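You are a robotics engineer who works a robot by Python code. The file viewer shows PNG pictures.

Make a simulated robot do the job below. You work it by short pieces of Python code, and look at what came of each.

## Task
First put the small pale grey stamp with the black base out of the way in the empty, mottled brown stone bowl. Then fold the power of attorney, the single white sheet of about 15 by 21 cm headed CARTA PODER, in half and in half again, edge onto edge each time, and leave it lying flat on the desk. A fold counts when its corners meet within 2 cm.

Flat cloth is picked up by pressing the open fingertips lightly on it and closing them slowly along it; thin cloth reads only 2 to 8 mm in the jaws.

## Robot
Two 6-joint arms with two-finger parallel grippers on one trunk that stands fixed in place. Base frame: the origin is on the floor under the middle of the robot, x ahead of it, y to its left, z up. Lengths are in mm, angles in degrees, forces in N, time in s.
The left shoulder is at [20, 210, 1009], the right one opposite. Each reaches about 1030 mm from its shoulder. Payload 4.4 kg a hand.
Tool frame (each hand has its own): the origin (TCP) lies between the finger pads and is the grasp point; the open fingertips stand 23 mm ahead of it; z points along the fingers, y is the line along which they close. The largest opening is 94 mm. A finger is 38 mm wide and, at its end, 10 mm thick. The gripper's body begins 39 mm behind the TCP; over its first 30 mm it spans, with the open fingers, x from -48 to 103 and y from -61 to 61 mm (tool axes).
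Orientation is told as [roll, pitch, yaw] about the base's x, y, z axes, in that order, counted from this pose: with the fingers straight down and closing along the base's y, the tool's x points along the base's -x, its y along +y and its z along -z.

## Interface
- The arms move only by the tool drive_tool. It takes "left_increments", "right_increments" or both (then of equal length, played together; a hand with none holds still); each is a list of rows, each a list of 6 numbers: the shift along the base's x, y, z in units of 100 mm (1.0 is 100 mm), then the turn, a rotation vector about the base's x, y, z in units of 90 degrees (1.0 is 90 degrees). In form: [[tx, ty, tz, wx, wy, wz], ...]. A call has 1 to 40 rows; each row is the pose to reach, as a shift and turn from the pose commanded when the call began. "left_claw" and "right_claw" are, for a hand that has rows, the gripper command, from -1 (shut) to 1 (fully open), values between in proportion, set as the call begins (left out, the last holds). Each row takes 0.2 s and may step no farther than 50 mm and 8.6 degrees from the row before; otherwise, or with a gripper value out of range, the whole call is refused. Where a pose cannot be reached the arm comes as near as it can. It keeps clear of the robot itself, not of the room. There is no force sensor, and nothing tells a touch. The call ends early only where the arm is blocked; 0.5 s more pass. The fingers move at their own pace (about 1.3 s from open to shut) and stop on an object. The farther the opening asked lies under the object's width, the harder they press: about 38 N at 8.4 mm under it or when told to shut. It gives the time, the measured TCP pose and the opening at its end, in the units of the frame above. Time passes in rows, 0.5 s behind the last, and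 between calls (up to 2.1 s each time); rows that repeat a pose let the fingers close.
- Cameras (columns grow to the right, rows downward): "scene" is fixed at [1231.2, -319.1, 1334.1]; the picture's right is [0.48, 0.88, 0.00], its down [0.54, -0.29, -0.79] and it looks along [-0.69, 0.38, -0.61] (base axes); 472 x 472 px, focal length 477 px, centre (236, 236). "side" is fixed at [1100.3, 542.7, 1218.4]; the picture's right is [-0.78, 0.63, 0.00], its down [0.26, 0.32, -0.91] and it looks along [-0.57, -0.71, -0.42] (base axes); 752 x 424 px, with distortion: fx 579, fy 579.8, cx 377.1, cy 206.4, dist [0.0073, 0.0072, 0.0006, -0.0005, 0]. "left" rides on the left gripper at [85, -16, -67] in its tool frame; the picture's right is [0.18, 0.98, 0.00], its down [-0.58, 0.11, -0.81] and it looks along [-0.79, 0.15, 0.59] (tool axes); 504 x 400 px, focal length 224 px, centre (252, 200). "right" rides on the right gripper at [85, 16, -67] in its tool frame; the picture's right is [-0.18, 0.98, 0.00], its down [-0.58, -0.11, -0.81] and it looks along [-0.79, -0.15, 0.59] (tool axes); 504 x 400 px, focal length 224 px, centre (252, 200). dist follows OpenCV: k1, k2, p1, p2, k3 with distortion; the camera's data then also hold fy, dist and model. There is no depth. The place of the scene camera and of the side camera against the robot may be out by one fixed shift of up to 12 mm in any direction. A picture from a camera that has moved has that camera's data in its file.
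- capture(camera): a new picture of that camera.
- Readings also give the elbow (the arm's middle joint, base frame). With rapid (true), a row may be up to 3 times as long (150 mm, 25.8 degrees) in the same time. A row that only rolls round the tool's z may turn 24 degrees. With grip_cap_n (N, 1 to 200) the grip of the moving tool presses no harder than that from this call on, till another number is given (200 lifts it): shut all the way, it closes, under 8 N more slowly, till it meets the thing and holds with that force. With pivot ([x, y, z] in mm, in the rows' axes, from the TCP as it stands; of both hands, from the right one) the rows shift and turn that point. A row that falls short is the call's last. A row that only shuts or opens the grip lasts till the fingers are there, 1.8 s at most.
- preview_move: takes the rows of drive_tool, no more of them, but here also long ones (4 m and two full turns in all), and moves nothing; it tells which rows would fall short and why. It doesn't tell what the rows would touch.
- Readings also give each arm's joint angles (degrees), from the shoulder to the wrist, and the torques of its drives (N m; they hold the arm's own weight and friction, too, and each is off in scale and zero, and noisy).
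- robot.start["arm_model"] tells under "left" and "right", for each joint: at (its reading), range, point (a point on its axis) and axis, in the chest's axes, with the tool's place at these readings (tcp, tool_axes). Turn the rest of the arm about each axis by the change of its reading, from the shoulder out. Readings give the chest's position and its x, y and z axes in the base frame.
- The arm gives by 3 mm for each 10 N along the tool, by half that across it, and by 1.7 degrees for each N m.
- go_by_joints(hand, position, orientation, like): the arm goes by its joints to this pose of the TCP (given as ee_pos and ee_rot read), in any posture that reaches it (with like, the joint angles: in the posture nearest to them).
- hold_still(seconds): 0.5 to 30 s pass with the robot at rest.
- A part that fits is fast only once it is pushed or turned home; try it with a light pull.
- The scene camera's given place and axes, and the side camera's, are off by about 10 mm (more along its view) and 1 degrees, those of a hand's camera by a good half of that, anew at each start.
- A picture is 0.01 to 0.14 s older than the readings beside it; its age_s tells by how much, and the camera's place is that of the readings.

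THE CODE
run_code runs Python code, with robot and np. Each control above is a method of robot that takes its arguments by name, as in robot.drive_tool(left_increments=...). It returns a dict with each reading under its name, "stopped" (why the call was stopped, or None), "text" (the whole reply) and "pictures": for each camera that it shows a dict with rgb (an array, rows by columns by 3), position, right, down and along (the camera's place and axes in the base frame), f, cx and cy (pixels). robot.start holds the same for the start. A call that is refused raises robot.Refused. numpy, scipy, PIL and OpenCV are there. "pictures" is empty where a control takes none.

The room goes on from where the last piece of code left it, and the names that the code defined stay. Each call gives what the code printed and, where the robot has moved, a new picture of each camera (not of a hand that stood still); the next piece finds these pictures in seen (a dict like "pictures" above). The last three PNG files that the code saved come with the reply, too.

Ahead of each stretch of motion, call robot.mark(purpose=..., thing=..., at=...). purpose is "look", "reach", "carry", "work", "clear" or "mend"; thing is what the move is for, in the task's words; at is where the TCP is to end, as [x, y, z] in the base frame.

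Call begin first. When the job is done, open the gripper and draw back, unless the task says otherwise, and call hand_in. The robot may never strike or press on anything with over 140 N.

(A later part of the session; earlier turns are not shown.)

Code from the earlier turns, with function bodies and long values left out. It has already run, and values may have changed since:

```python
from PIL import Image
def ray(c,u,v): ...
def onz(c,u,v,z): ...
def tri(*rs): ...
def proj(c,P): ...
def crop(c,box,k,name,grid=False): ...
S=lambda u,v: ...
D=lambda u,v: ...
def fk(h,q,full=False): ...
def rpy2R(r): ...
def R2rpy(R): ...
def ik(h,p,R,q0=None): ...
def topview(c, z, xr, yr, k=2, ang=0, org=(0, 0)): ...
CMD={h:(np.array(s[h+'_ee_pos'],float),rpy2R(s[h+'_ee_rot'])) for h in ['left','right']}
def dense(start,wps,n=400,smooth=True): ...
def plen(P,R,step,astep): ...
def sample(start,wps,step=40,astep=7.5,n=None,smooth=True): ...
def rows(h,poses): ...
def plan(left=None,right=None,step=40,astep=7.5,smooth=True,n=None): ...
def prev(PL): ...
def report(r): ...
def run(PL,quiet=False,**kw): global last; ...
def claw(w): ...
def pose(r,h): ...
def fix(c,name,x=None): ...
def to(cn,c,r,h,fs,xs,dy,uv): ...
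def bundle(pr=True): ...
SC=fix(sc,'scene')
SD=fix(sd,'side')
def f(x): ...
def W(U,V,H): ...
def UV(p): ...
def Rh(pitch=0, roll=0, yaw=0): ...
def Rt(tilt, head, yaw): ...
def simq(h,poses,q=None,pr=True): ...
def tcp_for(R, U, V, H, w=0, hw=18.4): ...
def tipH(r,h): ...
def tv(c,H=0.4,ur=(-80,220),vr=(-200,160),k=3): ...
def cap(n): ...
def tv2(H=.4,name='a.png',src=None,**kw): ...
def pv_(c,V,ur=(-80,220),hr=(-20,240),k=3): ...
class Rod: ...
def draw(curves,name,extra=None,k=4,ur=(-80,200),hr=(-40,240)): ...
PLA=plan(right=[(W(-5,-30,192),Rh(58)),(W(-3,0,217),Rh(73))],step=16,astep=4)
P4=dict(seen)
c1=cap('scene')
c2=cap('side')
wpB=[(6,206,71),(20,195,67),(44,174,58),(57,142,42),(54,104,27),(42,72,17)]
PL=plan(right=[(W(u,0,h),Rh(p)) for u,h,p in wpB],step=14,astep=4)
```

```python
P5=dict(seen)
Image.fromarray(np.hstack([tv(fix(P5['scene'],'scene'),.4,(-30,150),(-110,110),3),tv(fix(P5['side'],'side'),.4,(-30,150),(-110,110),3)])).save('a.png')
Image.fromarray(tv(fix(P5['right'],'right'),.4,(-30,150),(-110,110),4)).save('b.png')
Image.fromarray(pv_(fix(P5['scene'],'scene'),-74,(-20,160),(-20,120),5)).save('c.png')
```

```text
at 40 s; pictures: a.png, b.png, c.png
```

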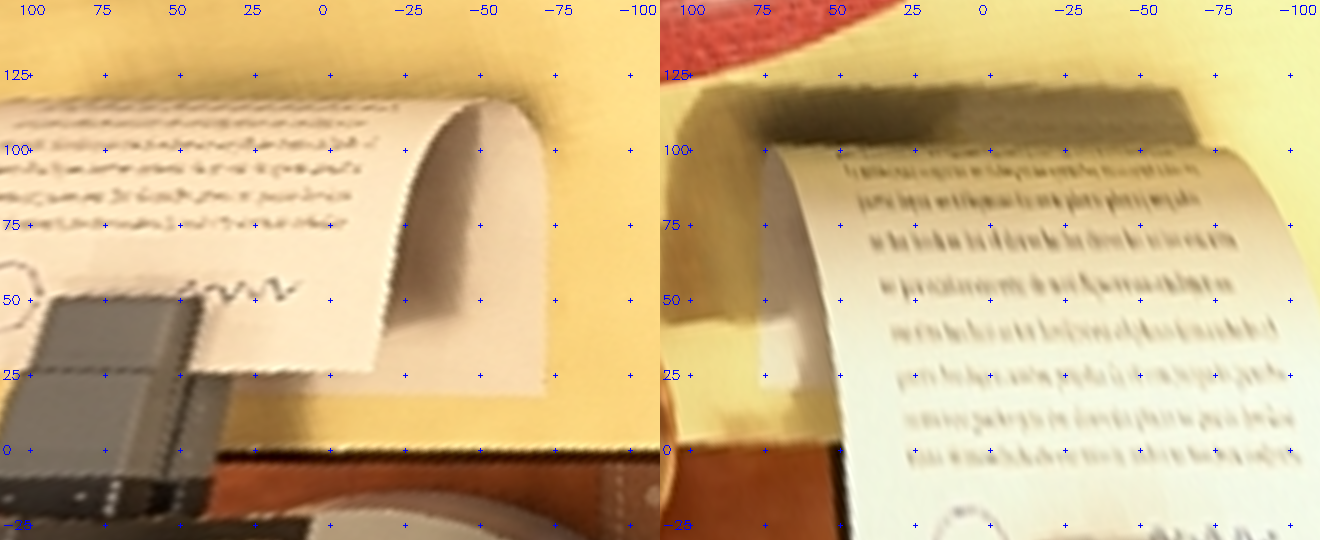

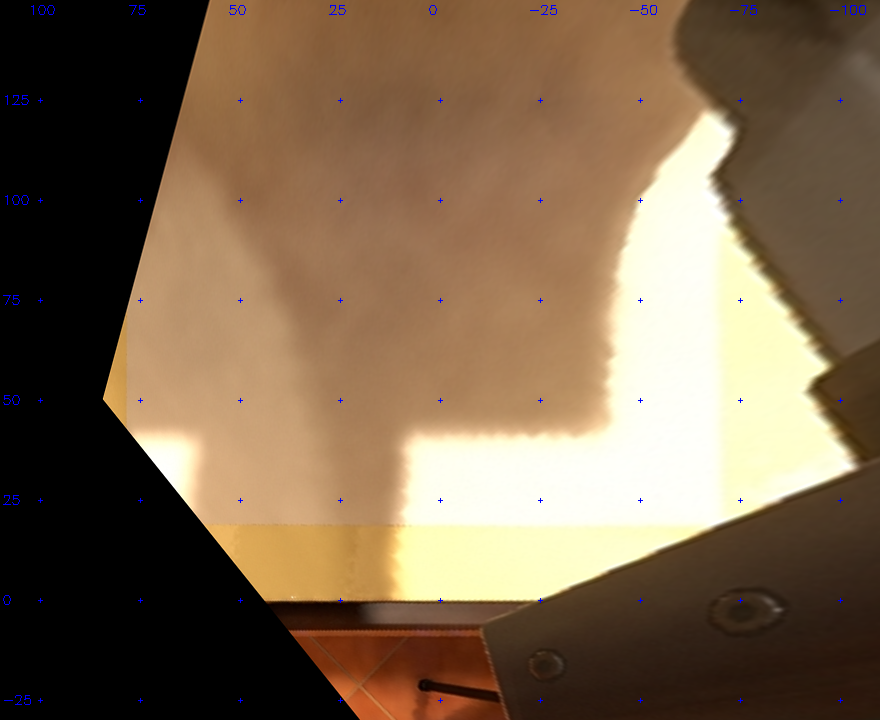

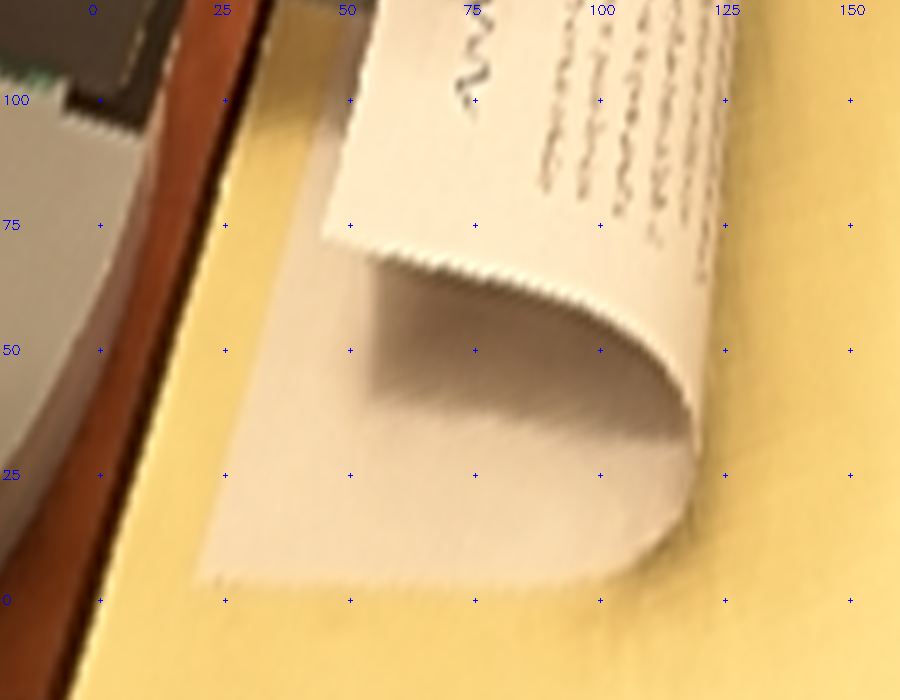

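```python
def Rp(tilt,yaw=-138.2,head=-48.2): return Rt(tilt,head,yaw)
print('stapler top',UV(tri(ray(SC,230+990/7,200+470/7),ray(SD,220+760/6,260+615/6))[0]), UV(tri(ray(SC,230+975/7,200+810/7),ray(SD,220+190/6,260+690/6))[0]))
R1=Rp(22)
for V,t in [(60,8),(30,15),(3,22),(-25,28),(-55,34)]:
    R=Rp(t); print(V,t,ik('left',tcp_for(R,110,V,0),R,[-18,80,0,45,-30,40,-100]))
PL=plan(left=[(tcp_for(Rt(28,-30,-80),70,75,105),Rt(28,-30,-80)),(tcp_for(R1,108,3,60),R1)],right=[(W(28,1,42),Rh(11)),(W(17.5,2,19),Rh(8))],astep=7.5)
o=simq('left',PL['left']); pv=prev(PL)
```

```text
stapler top [184.8 145.8  47.5] [197.5  46.9  32. ]
60 8 (array([ -14.4,   77.5,    0. ,   47.9,  -18.5,   54.3, -113.9]), 2.444225727066677e-13)
30 15 (array([ -14.7,   79. ,    0. ,   44.4,  -14.3,   49.9, -116.7]), 3.5524763456450274e-13)
3 22 (array([ -14.7,   80.5,    0. ,   41.4,   -9.5,   45.3, -120.1]), 5.829467227004624e-13)
-25 28 (array([ -14.9,   83.3,    0. ,   35.4,   -4.6,   43.4, -123.7]), 5.945856513931318e-13)
-55 34 (array([ -15.1,   88.2,    0. ,   25. ,    0.5,   43.9, -127.4]), 5.246455228385577e-13)
[[  -9.4   48.   107.  -127.6   14.2  108.4    0. ]
 [  -9.7   48.5  105.9 -123.9   13.    99.6    0. ]
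 [ -10.4   49.2  104.5 -116.9   11.6   85.9    0. ]
 [ -11.4   50.   102.9 -106.9   10.6   69.6    0. ]
 [ -12.9   51.   100.9  -92.9   10.3   49.7    0. ]
 [ -14.8   52.1   97.9  -74.6   11.2   25.7    0. ]
 [ -16.4   53.6   93.5  -56.4   13.5    1.7    0. ]
 [ -17.4   55.1   88.8  -43.5   16.8  -17.8    0. ]
 [ -17.9   56.7   84.4  -35.6   20.3  -32.6    0. ]
 [ -18.    58.3   80.2  -29.2   23.1  -46.2    0. ]
 [ -17.9   60.    75.9  -23.7   25.9  -59.1    0. ]
 [ -17.7   61.9   71.5  -19.4   28.8  -70.7    0. ]
 [ -17.4   64.    66.9  -16.2   32.   -81.4    0. ]
 [ -17.1   66.3   62.1  -13.7   35.4  -91.3    0. ]
 [ -16.8   68.9   56.8  -11.8   39.1 -100.6    0. ]
 [ -16.5   71.9   50.9  -10.5   43.3 -109.6    0. ]
 [ -16.3   74.4   45.8   -9.8   46.7 -116.     0. ]
 [ -16.2   75.7   43.2   -9.5   48.4 -119.     0. ]]
every row is in reach
at 40 s; pictures: scene, side
```

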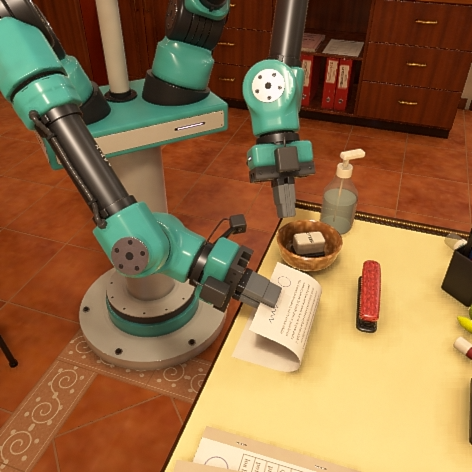

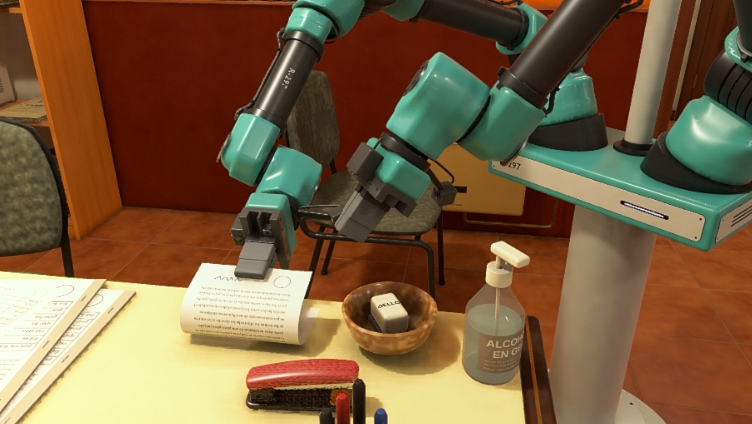

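```python
robot.mark(purpose='work',thing='first fold: lay edge onto edge',at=[float(x) for x in W(17.5,2,19)])
r16=run(PL)
```

```text
left [862.9 -11.3 846.8] rot [  22.1    0.  -138. ] err [-1.4 -1.1  1.5] [-0.1 -0.1  0.2] w 0.0 
   q [-16.3, 75.6, 0.0, 43.4, -9.6, 48.3, -118.7] tau [-15.89, -38.42, 0.02, -9.99, -0.96, -0.5, 0.05]
right [797.8 -69.9 779. ] rot [ 81.8   0.  -48.3] err [ 0.8  0.9 -0.2] [-0.1  0.1 -0.1] w 1.5 
   q [7.2, 70.5, 0.0, 74.6, 117.1, 47.5, -72.8] tau [-11.25, -30.64, -0.24, -4.43, 1.13, 0.76, 0.09]
stopped None t 44.0
at 44 s; pictures: scene, right, left, side
```

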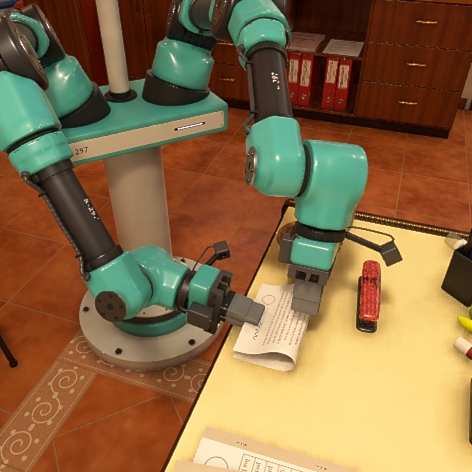

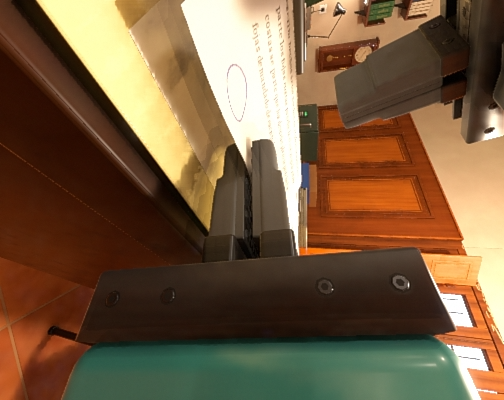

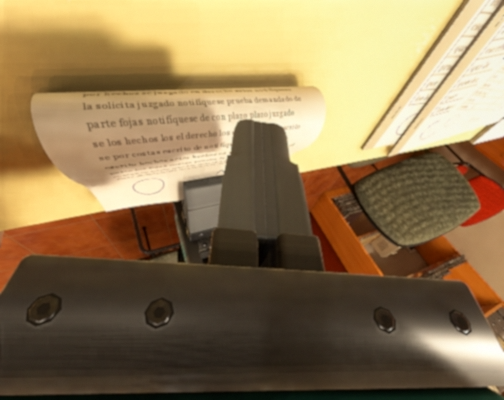

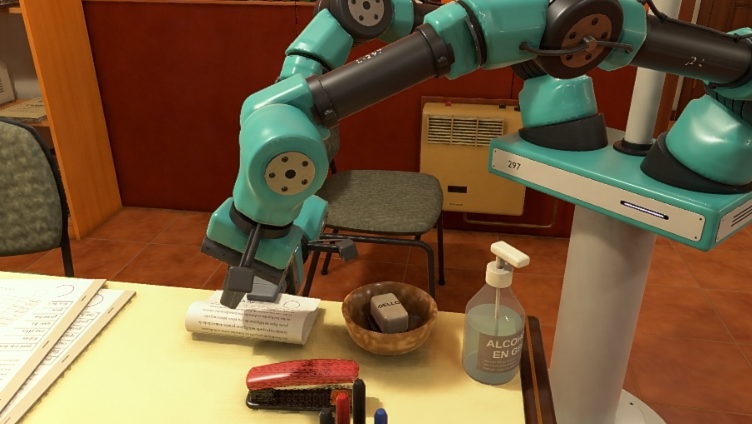

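```python
P6=dict(seen)
Image.fromarray(pv_(fix(P6['scene'],'scene'),-71,(-20,160),(-20,80),7)).save('a.png')
cR=fix(P6['right'],'right')
Image.fromarray(np.hstack([tv(cR,.4,(-30,100),(-90,110),4),tv(cR,18.5,(-30,100),(-90,110),4)])).save('b.png')
crop(P6['left'],(0,60,360,240),4,'c.png')
```

```text
at 44 s; pictures: a.png, b.png, c.png
```

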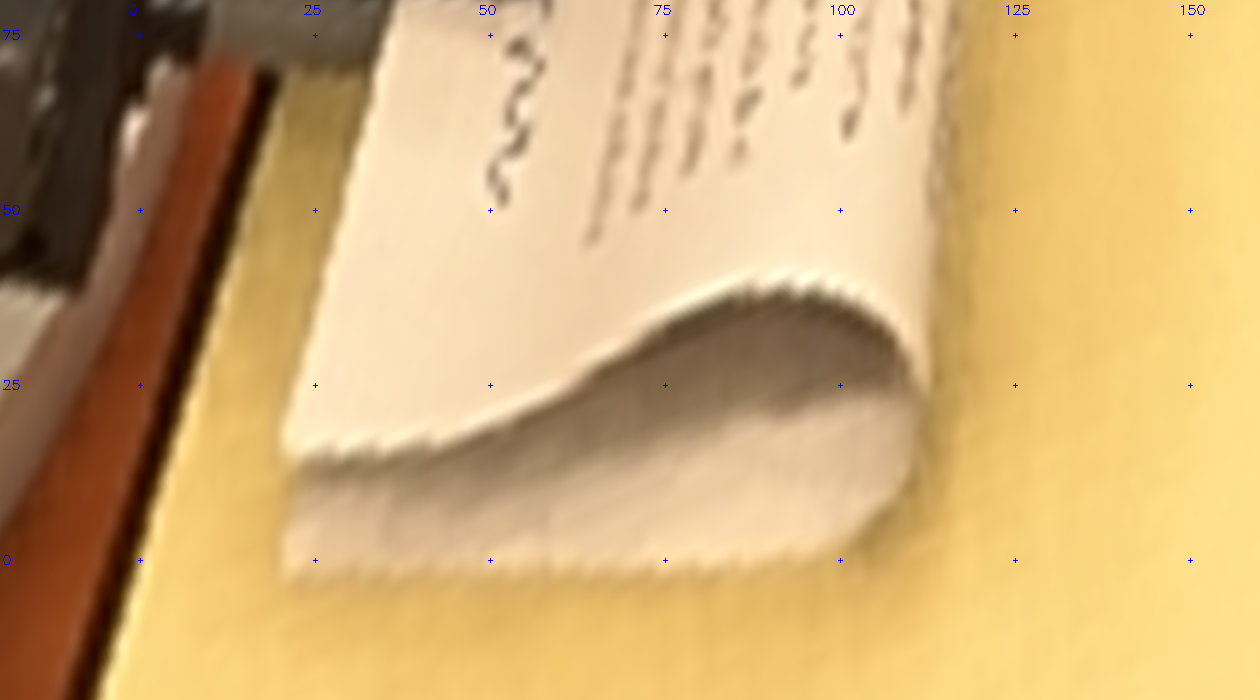

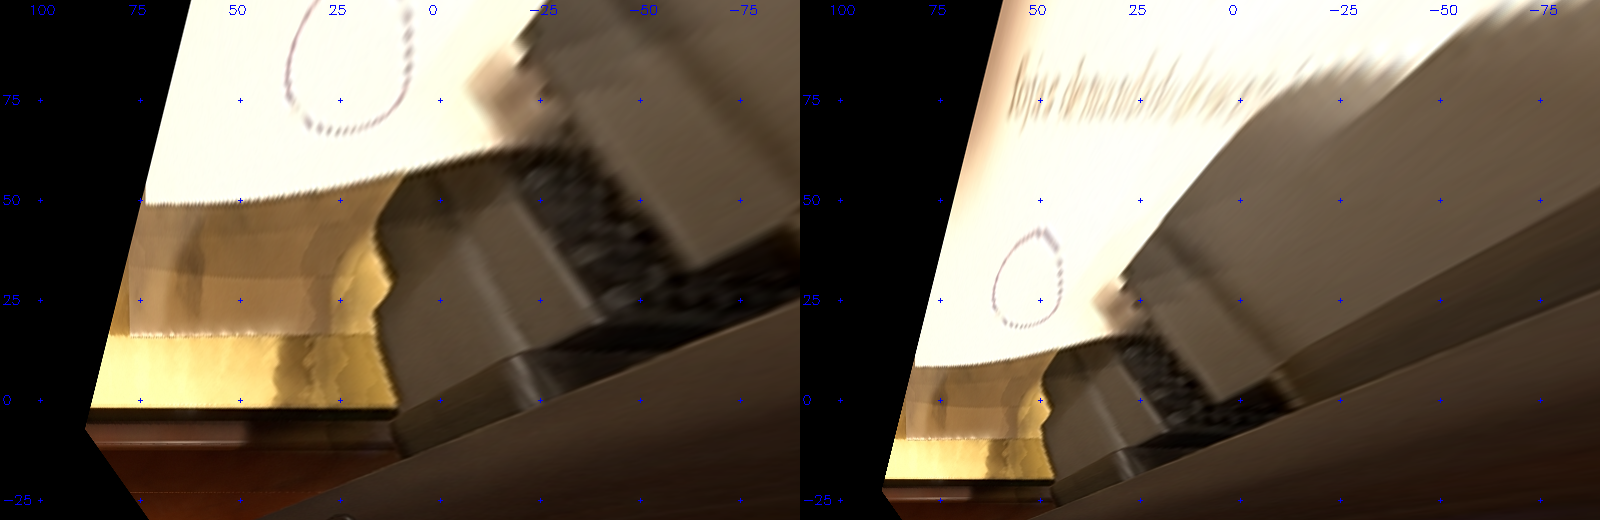

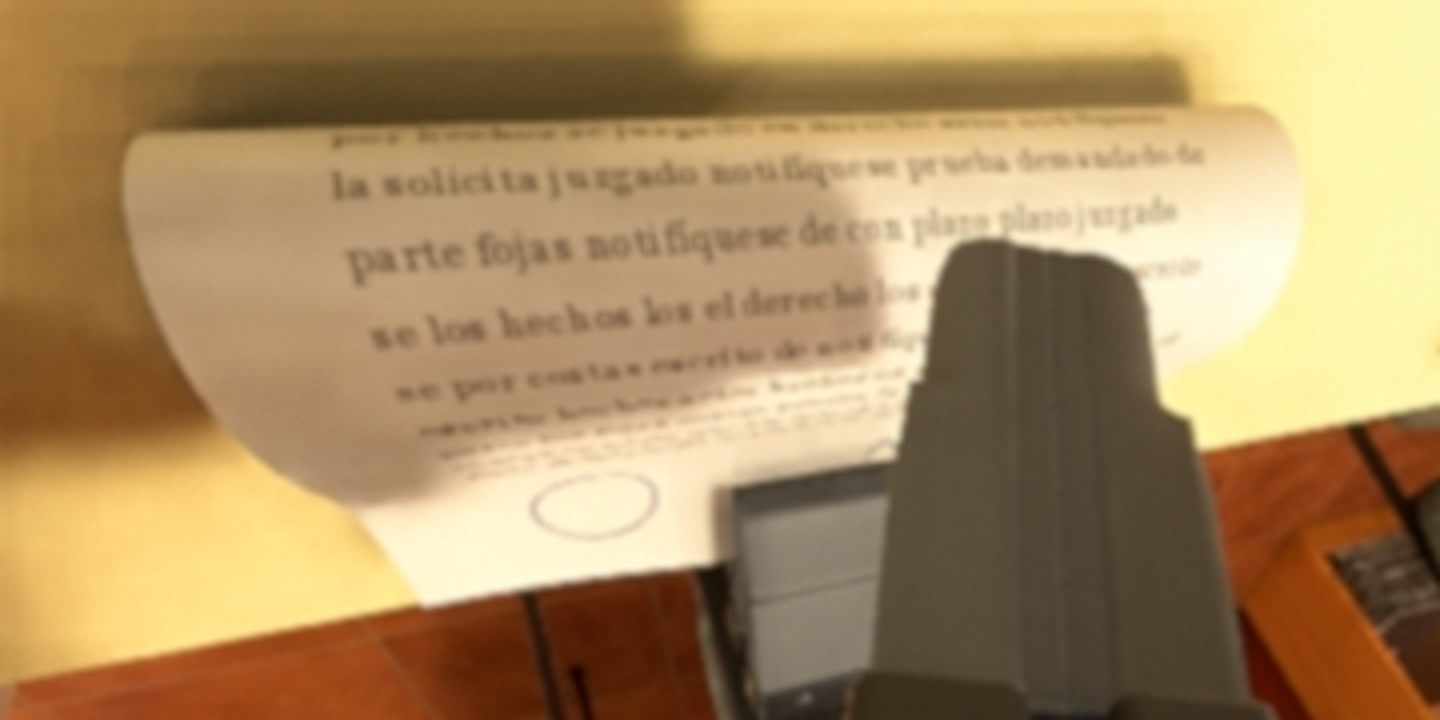

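```python
robot.mark(purpose='work',thing='press the first crease',at=[float(x) for x in tcp_for(R1,111,3,0)])
PL=plan(left=[(tcp_for(R1,105,3,38),R1),(tcp_for(R1,108,3,15),R1),(tcp_for(R1,111,3,-2.5),R1)],step=9)
r17=run(PL); print(tipH(r17,'left'))
```

```text
left [867.   -9.1 786.5] rot [  22.1   -0.1 -138. ] err [ 0.5 -0.9  3.7] [-0.1  0.   0.2] w 0.0 
   q [-14.7, 80.5, 0.0, 41.1, -9.4, 45.4, -119.9] tau [-12.8, -37.16, -0.13, -8.83, -1.06, -0.56, -0.05]
right [798.  -69.6 779. ] rot [ 81.5   0.  -48.3] err [ 1.   1.2 -0.2] [-0.3  0.4 -0.1] w 1.5 
   q [7.1, 70.6, 0.0, 74.6, 117.1, 47.5, -72.8] tau [-11.84, -30.54, 0.16, -4.17, 1.01, 0.91, 0.02]
stopped None t 46.5
[[ 92.3   1.9   1.3]
 [ 92.4 -16.7   8.8]
 [129.1   2.    1.2]
 [129.2 -16.5   8.7]]
at 46 s; pictures: scene, left, side
```

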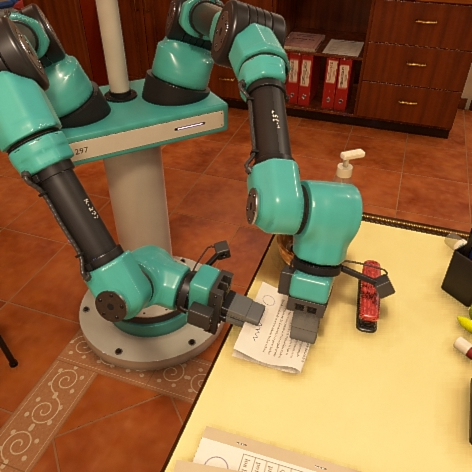

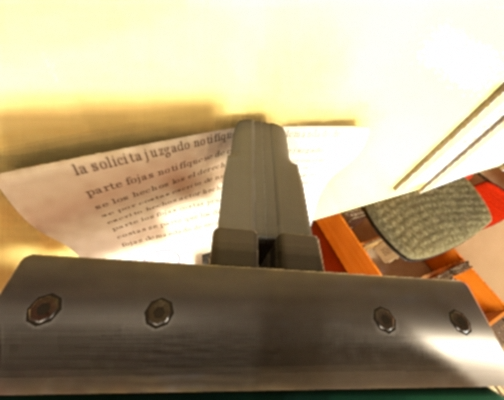

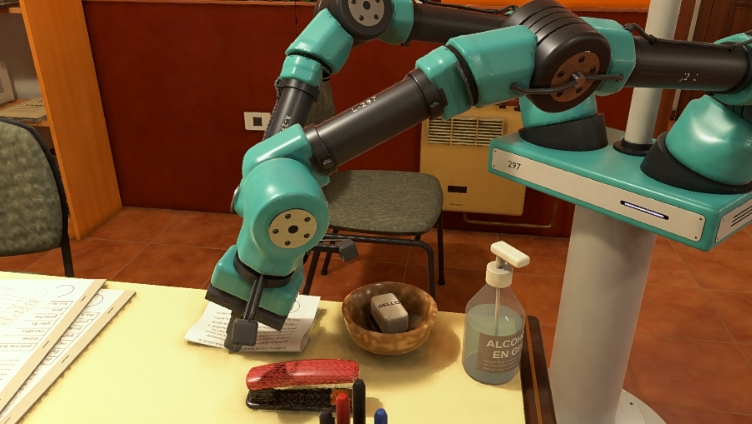

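```python
P7=dict(seen)
crop(P7['scene'],(220,270,340,385),10,'a.png'); crop(P7['side'],(170,280,340,370),9,'b.png'); crop(P7['left'],(0,80,420,260),4,'c.png')
```

```text
at 46 s; pictures: a.png, b.png, c.png
```

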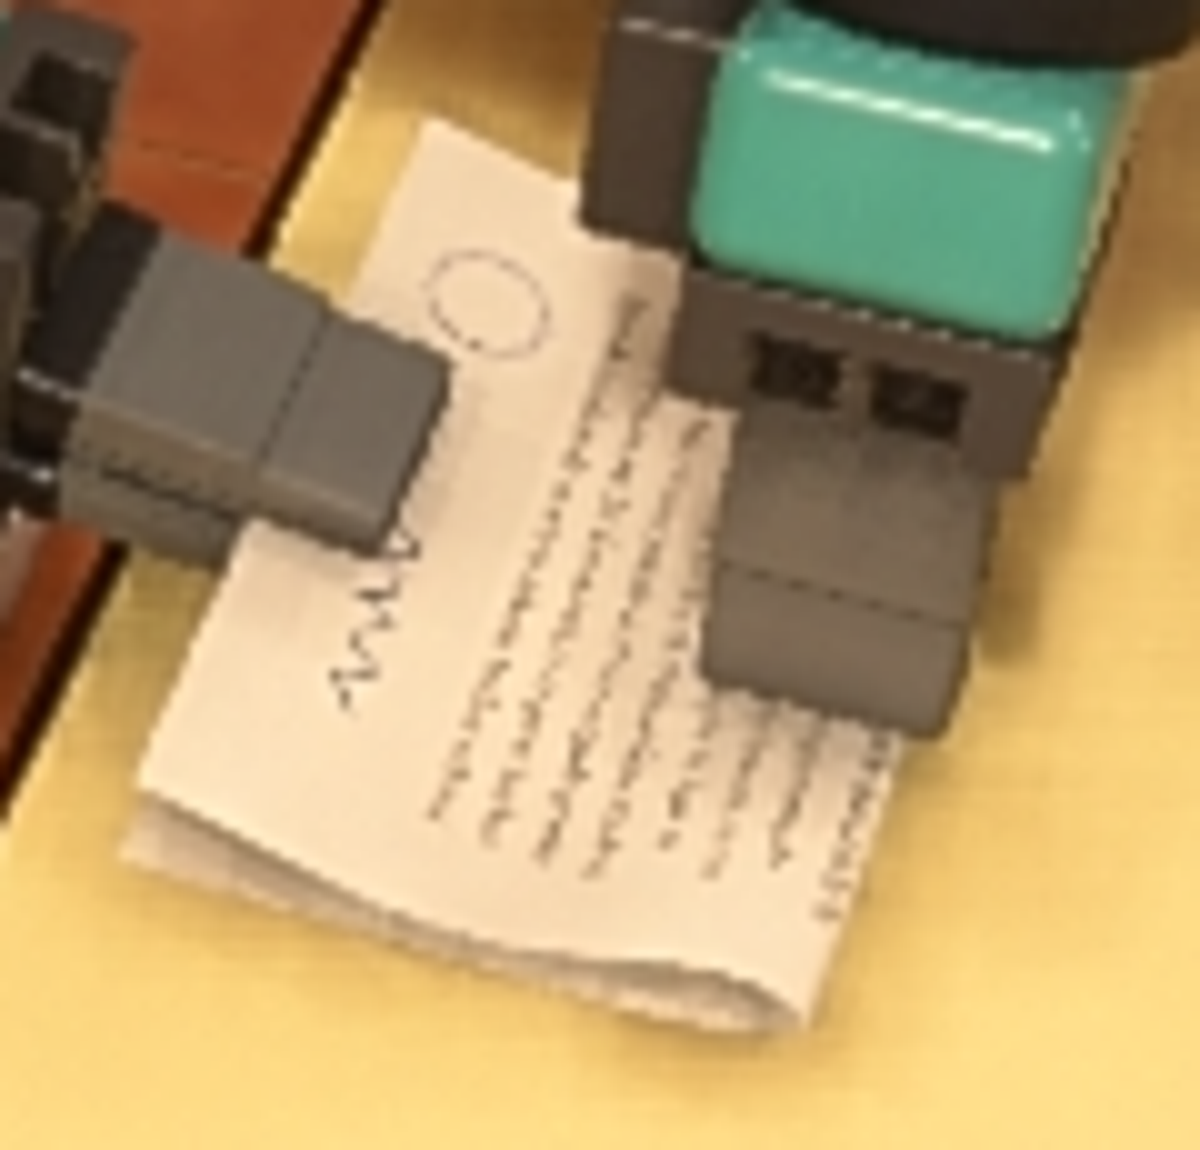

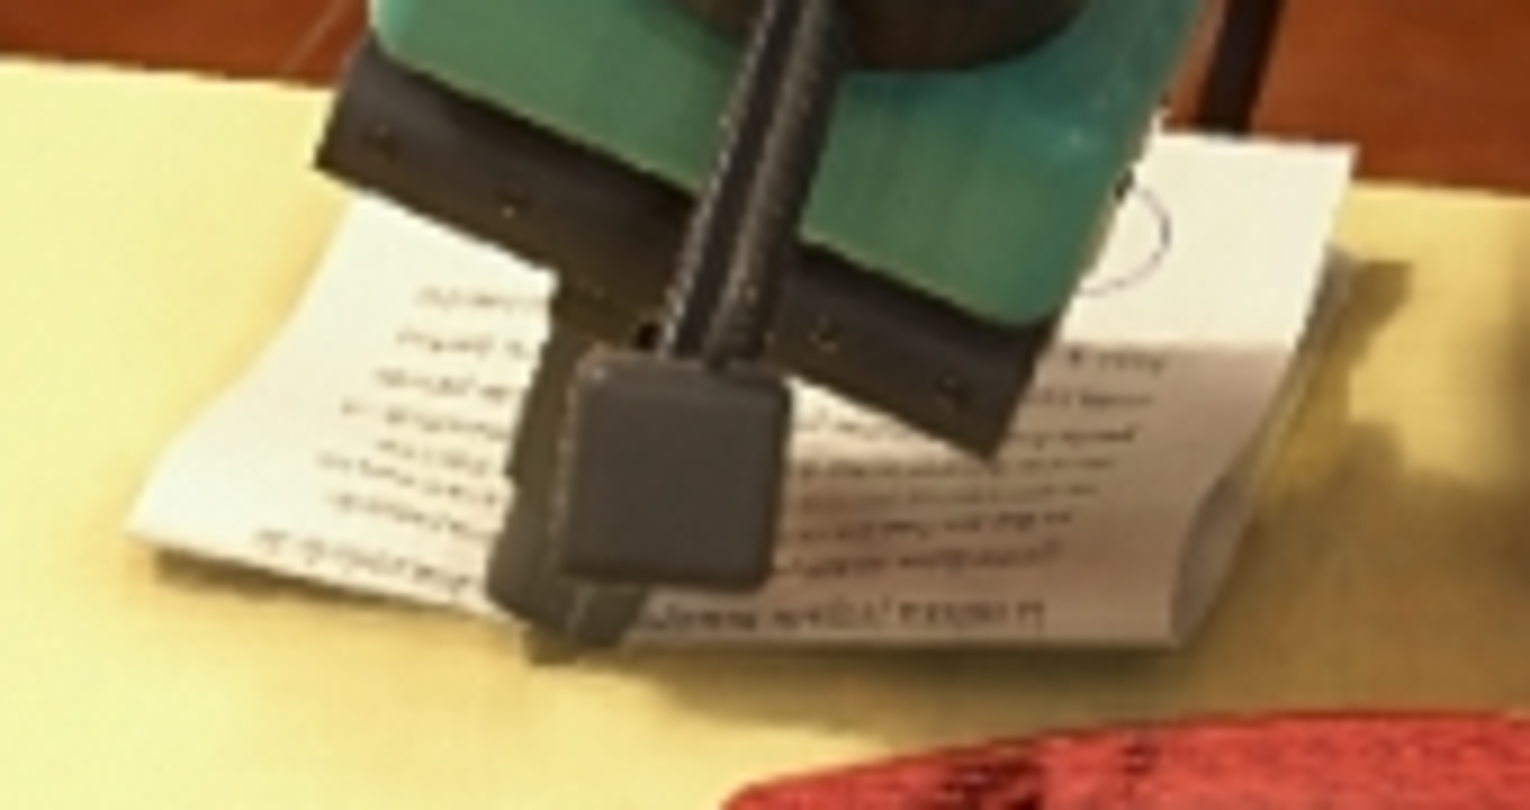

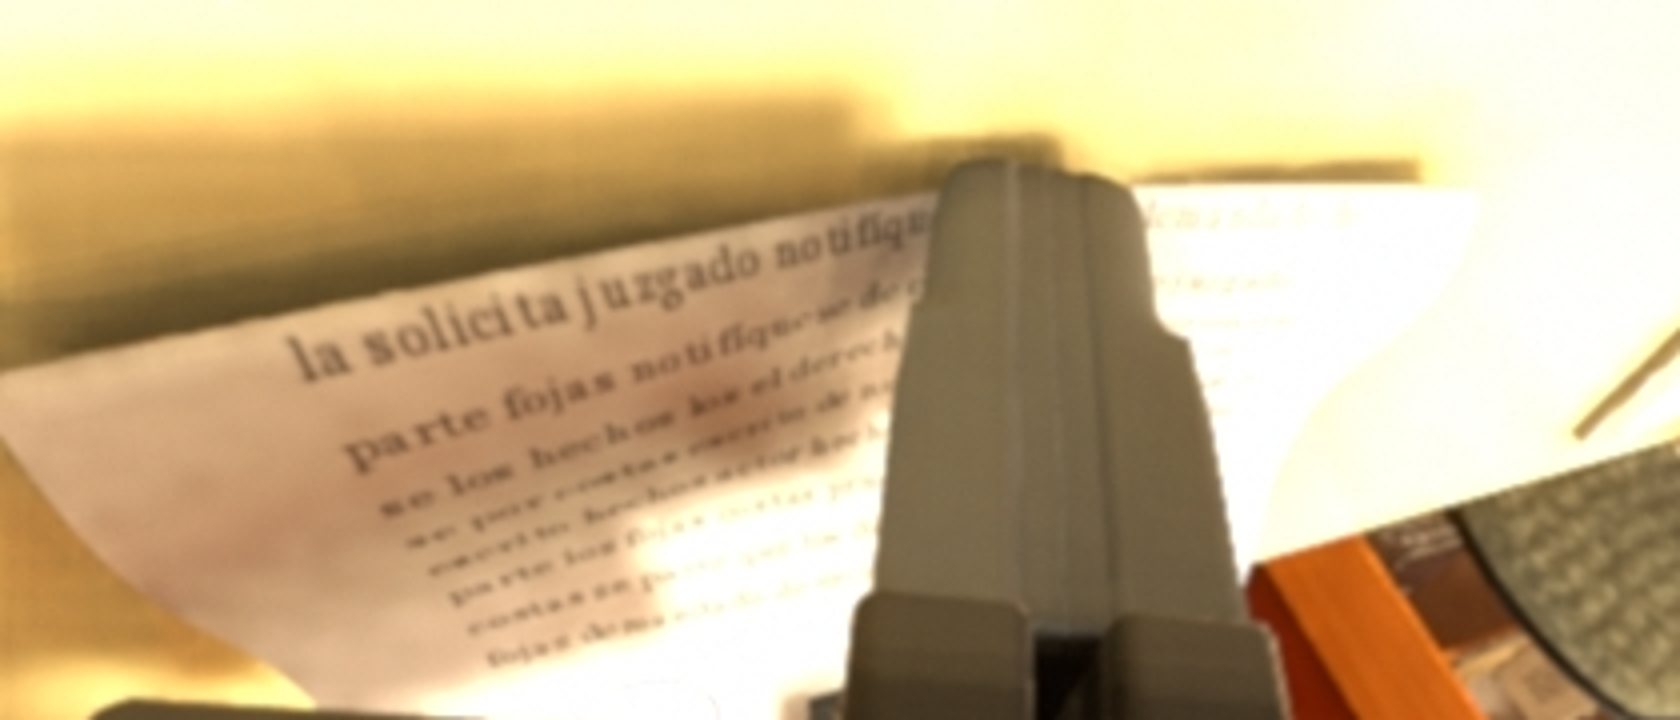

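```python
R2=Rp(33); R2m=Rp(28)
robot.mark(purpose='work',thing='press the first crease',at=[float(x) for x in tcp_for(R2,111,-46,0)])
a=(tcp_for(R1,111,3,-4.8),R1)
seq=[a,a]+sample(a,[(tcp_for(R1,111,1,16),R1),(tcp_for(R2m,111,-22,27),R2m),(tcp_for(R2,111,-45,18),R2)],step=16,astep=5)
seq+=sample(seq[-1],[(tcp_for(R2,111,-46,-4.8),R2)],step=9)
print(len(seq)); pv=prev({'left':seq})
if 'every row is in reach' in pv['text']:
    r18=run({'left':seq}); print(tipH(r18,'left'))
```

```text
14
every row is in reach
left [896.1 -41.7 785.3] rot [  33.1   -0.2 -138.1] err [ 0.1 -0.6  5.2] [-0.2  0.1  0.1] w 0.0 
   q [-14.9, 86.1, 0.0, 29.5, 0.1, 42.4, -127.2] tau [-11.9, -32.48, 0.29, -6.34, -0.87, -0.71, -0.1]
right [798.  -69.7 779.2] rot [ 81.5   0.  -48.3] err [1.  1.1 0. ] [-0.3  0.4 -0.1] w 1.5 
   q [7.1, 70.6, 0.0, 74.5, 117.1, 47.5, -72.8] tau [-11.63, -29.81, -0.49, -4.21, 0.82, 0.88, 0.04]
stopped None t 49.4
[[ 92.2 -46.6   0.4]
 [ 92.3 -63.3  11.4]
 [129.  -46.5   0.3]
 [129.1 -63.3  11.2]]
at 49 s; pictures: scene, left, side
```

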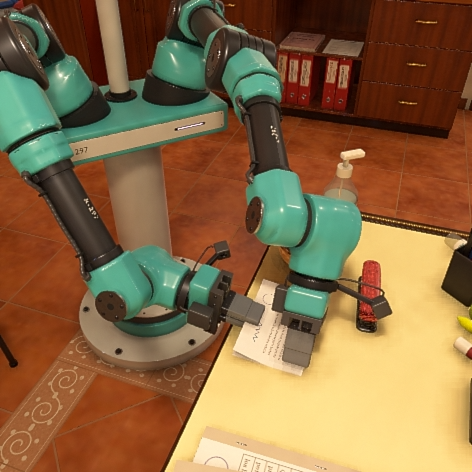

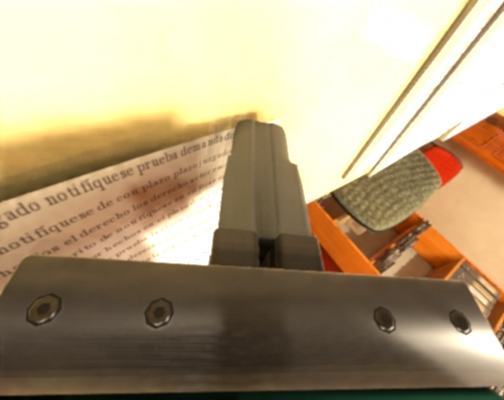

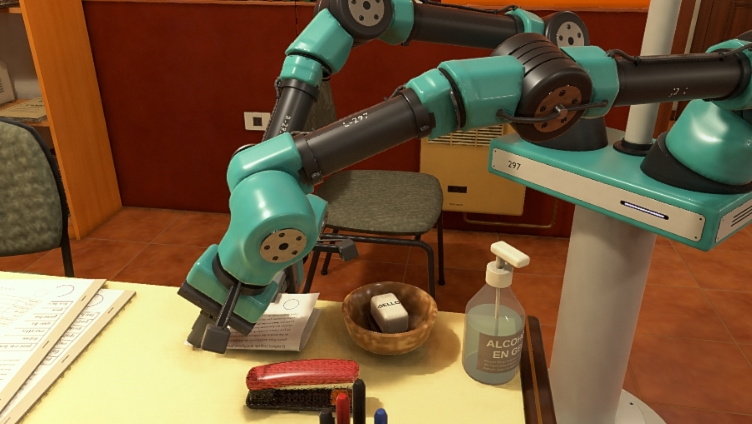

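```python
R3=Rp(11)
robot.mark(purpose='work',thing='press the first crease',at=[float(x) for x in tcp_for(R3,111,55,0)])
seq=sample(CMD['left'],[(tcp_for(R2,111,-44,18),R2),(tcp_for(R1,111,5,34),R1),(tcp_for(R3,111,54,22),R3)],step=22,astep=6)
seq+=sample(seq[-1],[(tcp_for(R3,111,55,-4.5),R3)],step=10)
print(len(seq)); pv=prev({'left':seq})
if 'every row is in reach' in pv['text']:
    r19=run({'left':seq}); print(tipH(r19,'left'))
```

```text
13
every row is in reach
left [835.1  25.6 786.5] rot [  10.9    0.1 -138. ] err [ 0.1 -1.4  6.3] [ 0.1 -0.   0.2] w 0.0 
   q [-14.3, 76.8, 0.0, 49.2, -17.0, 51.0, -114.7] tau [-11.98, -33.14, -0.09, -6.88, -0.78, -0.2, 0.05]
right [797.8 -69.6 779.1] rot [ 81.5   0.  -48.3] err [ 0.8  1.2 -0.1] [-0.3  0.4 -0.1] w 1.5 
   q [7.1, 70.6, 0.0, 74.6, 117.1, 47.5, -72.8] tau [-10.86, -30.75, 0.51, -4.62, 1.02, 0.9, 0.04]
stopped None t 52.3
[[ 91.7  53.9   1.8]
 [ 91.8  34.2   5.6]
 [128.5  54.    1.9]
 [128.6  34.4   5.6]]
at 52 s; pictures: scene, left, side
```

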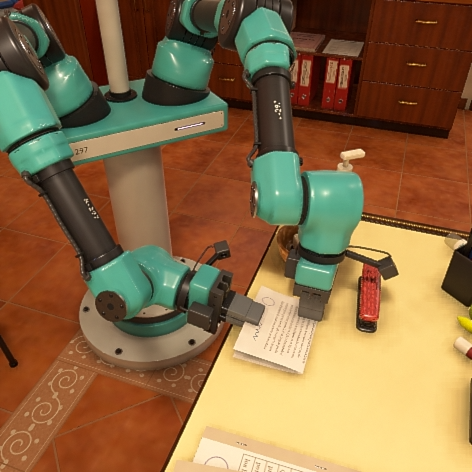

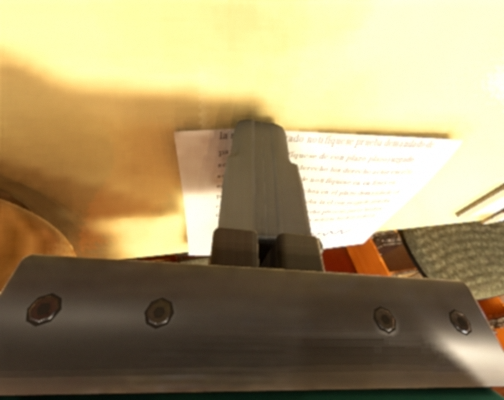

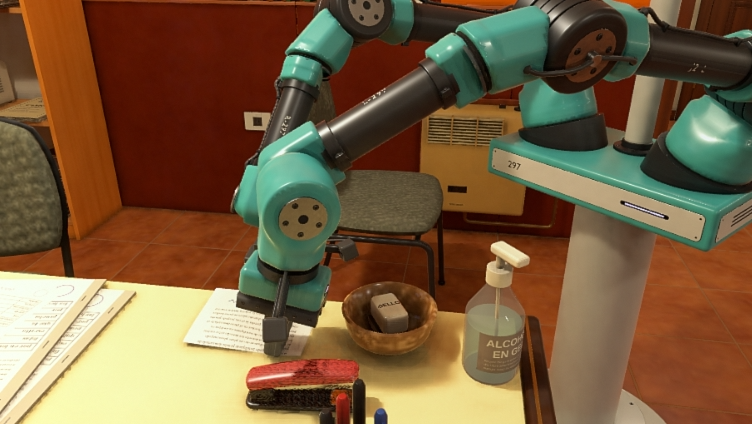

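```python
P8=dict(seen)
Image.fromarray(pv_(fix(P8['scene'],'scene'),-71,(-20,160),(-20,80),7)).save('a.png')
tv2(2,'b.png',P8,ur=(-30,160),vr=(-110,110))
crop(P8['left'],(150,90,480,260),4,'c.png')
```

```text
at 52 s; pictures: a.png, b.png, c.png
```

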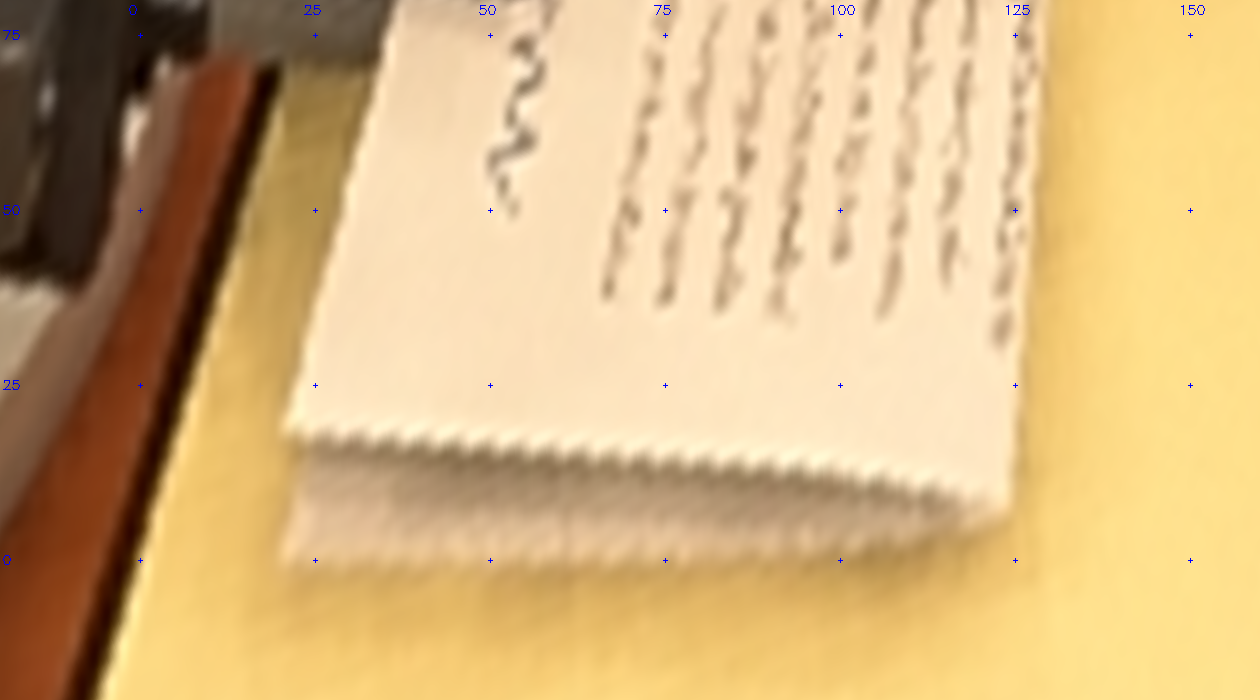

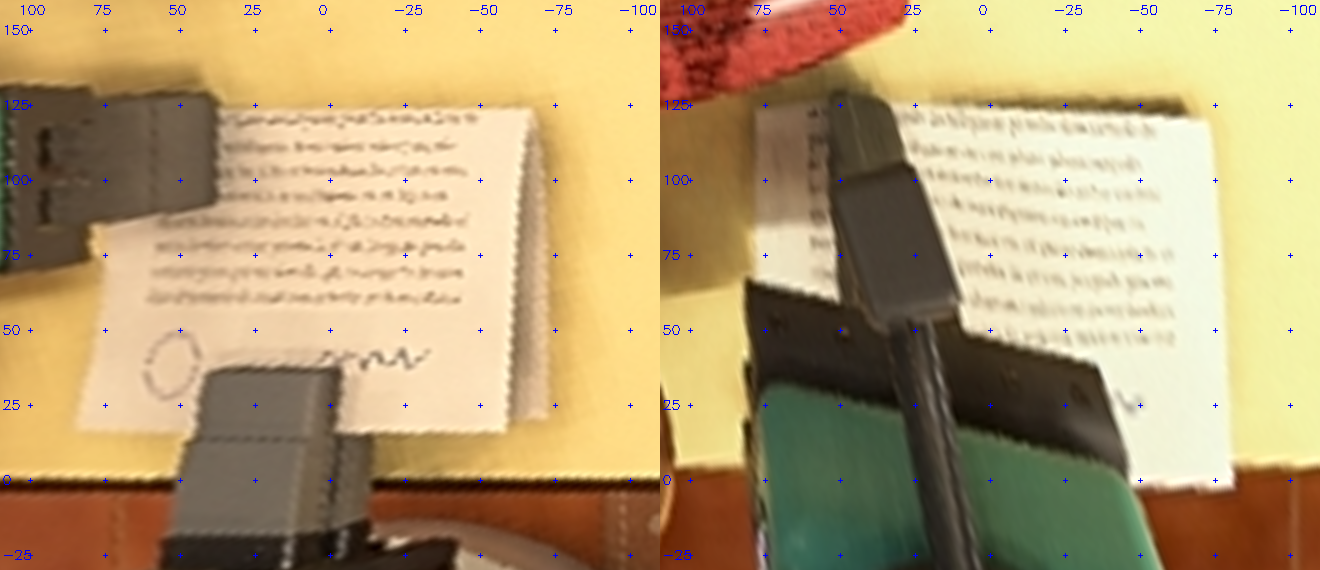

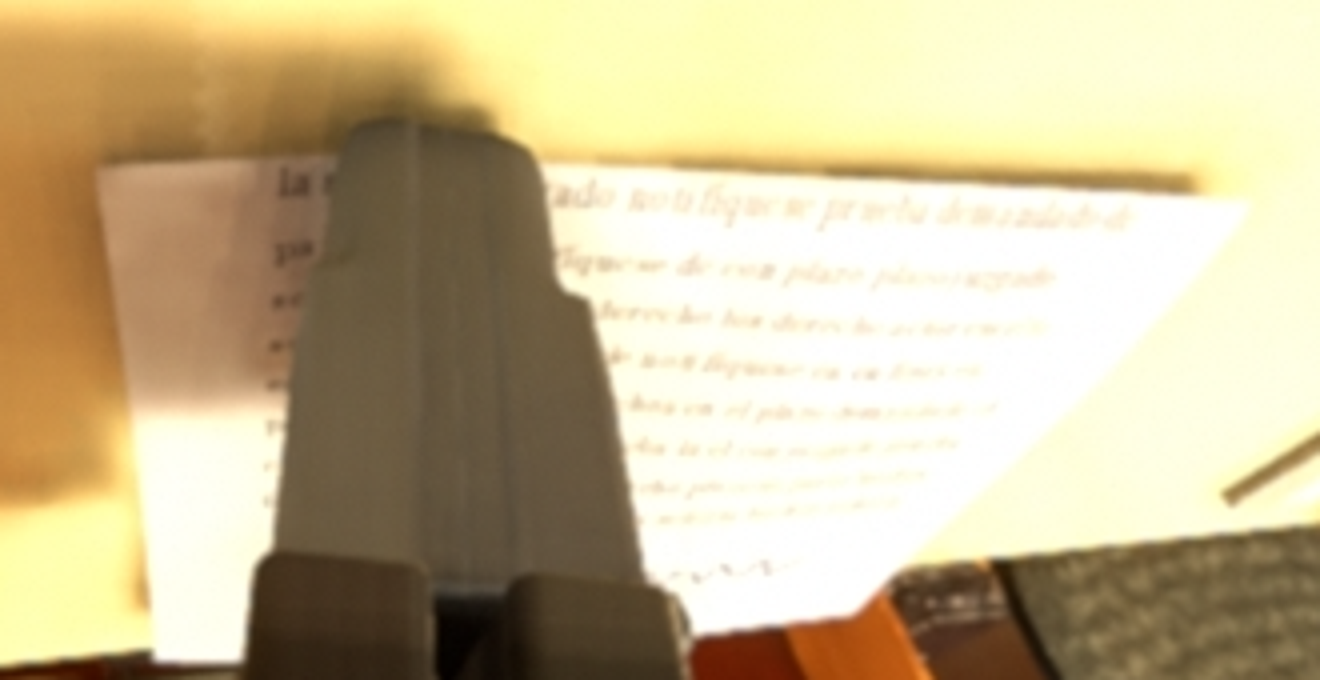

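```python
R4=Rp(30)
robot.mark(purpose='work',thing='draw the folded sheet over the desk edge',at=[float(x) for x in W(-35,2,18)])
up=sample(CMD['left'],[(tcp_for(R3,111,55,22),R3)],n=3)
sl=up+sample(up[-1],[(tcp_for(Rp(22),80,38,34),Rp(22)),(tcp_for(R4,49,21,24),R4)],n=8)
sr=[CMD['right']]*3+sample(CMD['right'],[(W(-35,2,18),Rh(5))],n=8)
PL={'left':sl,'right':sr}; pv=prev(PL)
if 'every row is in reach' in pv['text']: r20=run(PL)
```

```text
every row is in reach
left [806.2 -32.9 810.5] rot [  29.8    0.2 -138. ] err [0.2 0.6 1.4] [ 0.3 -0.   0.2] w 0.0 
   q [-17.2, 68.6, 0.0, 68.4, -7.6, 23.6, -117.9] tau [-15.01, -36.89, -0.06, -8.92, -0.83, -0.6, 0.05]
right [ 758.6 -106.2  778.5] rot [ 85.    0.1 -47.9] err [ 0.7 -0.4  0.3] [0.1 0.1 0.3] w 1.5 
   q [11.2, 68.2, 0.0, 82.2, 117.2, 55.0, -78.0] tau [-11.21, -30.04, 0.21, -4.18, 0.87, 0.88, 0.13]
stopped None t 54.9
at 55 s; pictures: scene, right, left, side
```

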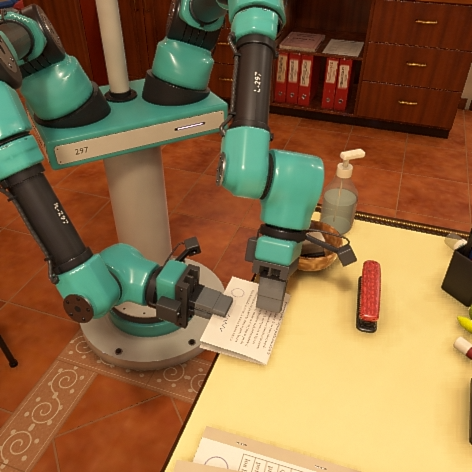

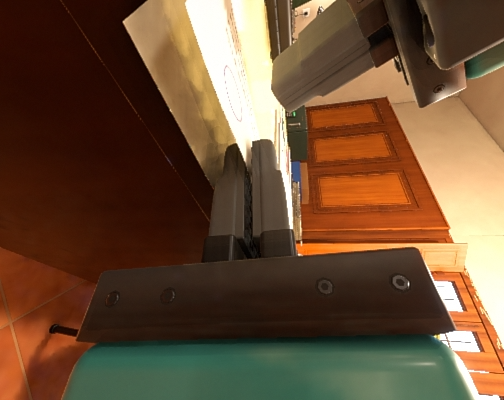

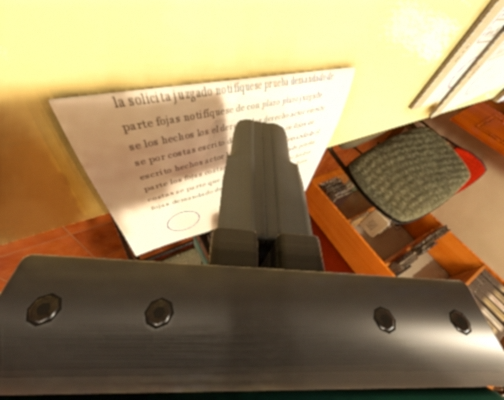

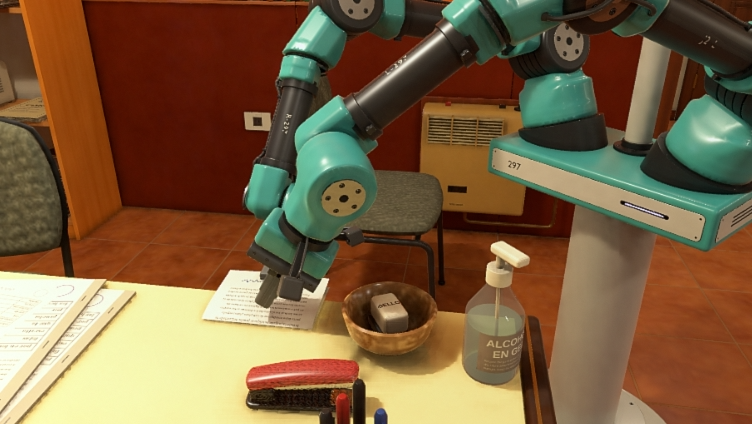

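```python
P9=dict(seen)
Image.fromarray(pv_(fix(P9['scene'],'scene'),-71,(-60,120),(-20,80),7)).save('a.png')
cs_,cd_,cl_,cr_=[fix(P9[k],k) for k in ['scene','side','left','right']]
print('crease right',[UV(x) if i==0 else x for i,x in enumerate(tri(ray(cs_,266.5,364.5),ray(cd_,202.3,319.5),ray(cl_,354,68)))])
print('crease left',[UV(x) if i==0 else x for i,x in enumerate(tri(ray(cd_,311.5,331),ray(cl_,49.5,97.5)))])
print('top left',[UV(x) if i==0 else x for i,x in enumerate(tri(ray(cs_,232.5,276),ray(cd_,329.5,278.5),ray(cl_,136,257)))])
print('bottom left',UV(onz(cr_,122,21,760.5)))
crop(P9['scene'],(190,260,310,375),10,'b.png')
```

```text
crease right [array([ 70. , -68.9,   1.1]), [0.9, 1.1, 1.6]]
crease left [array([65.8, 76.7, -4. ]), [0.4, 0.4]]
top left [array([-33.6,  77. ,  14.7]), [0.5, 0.7, 0.9]]
bottom left [-35.4  77.    0.3]
at 55 s; pictures: a.png, b.png
```

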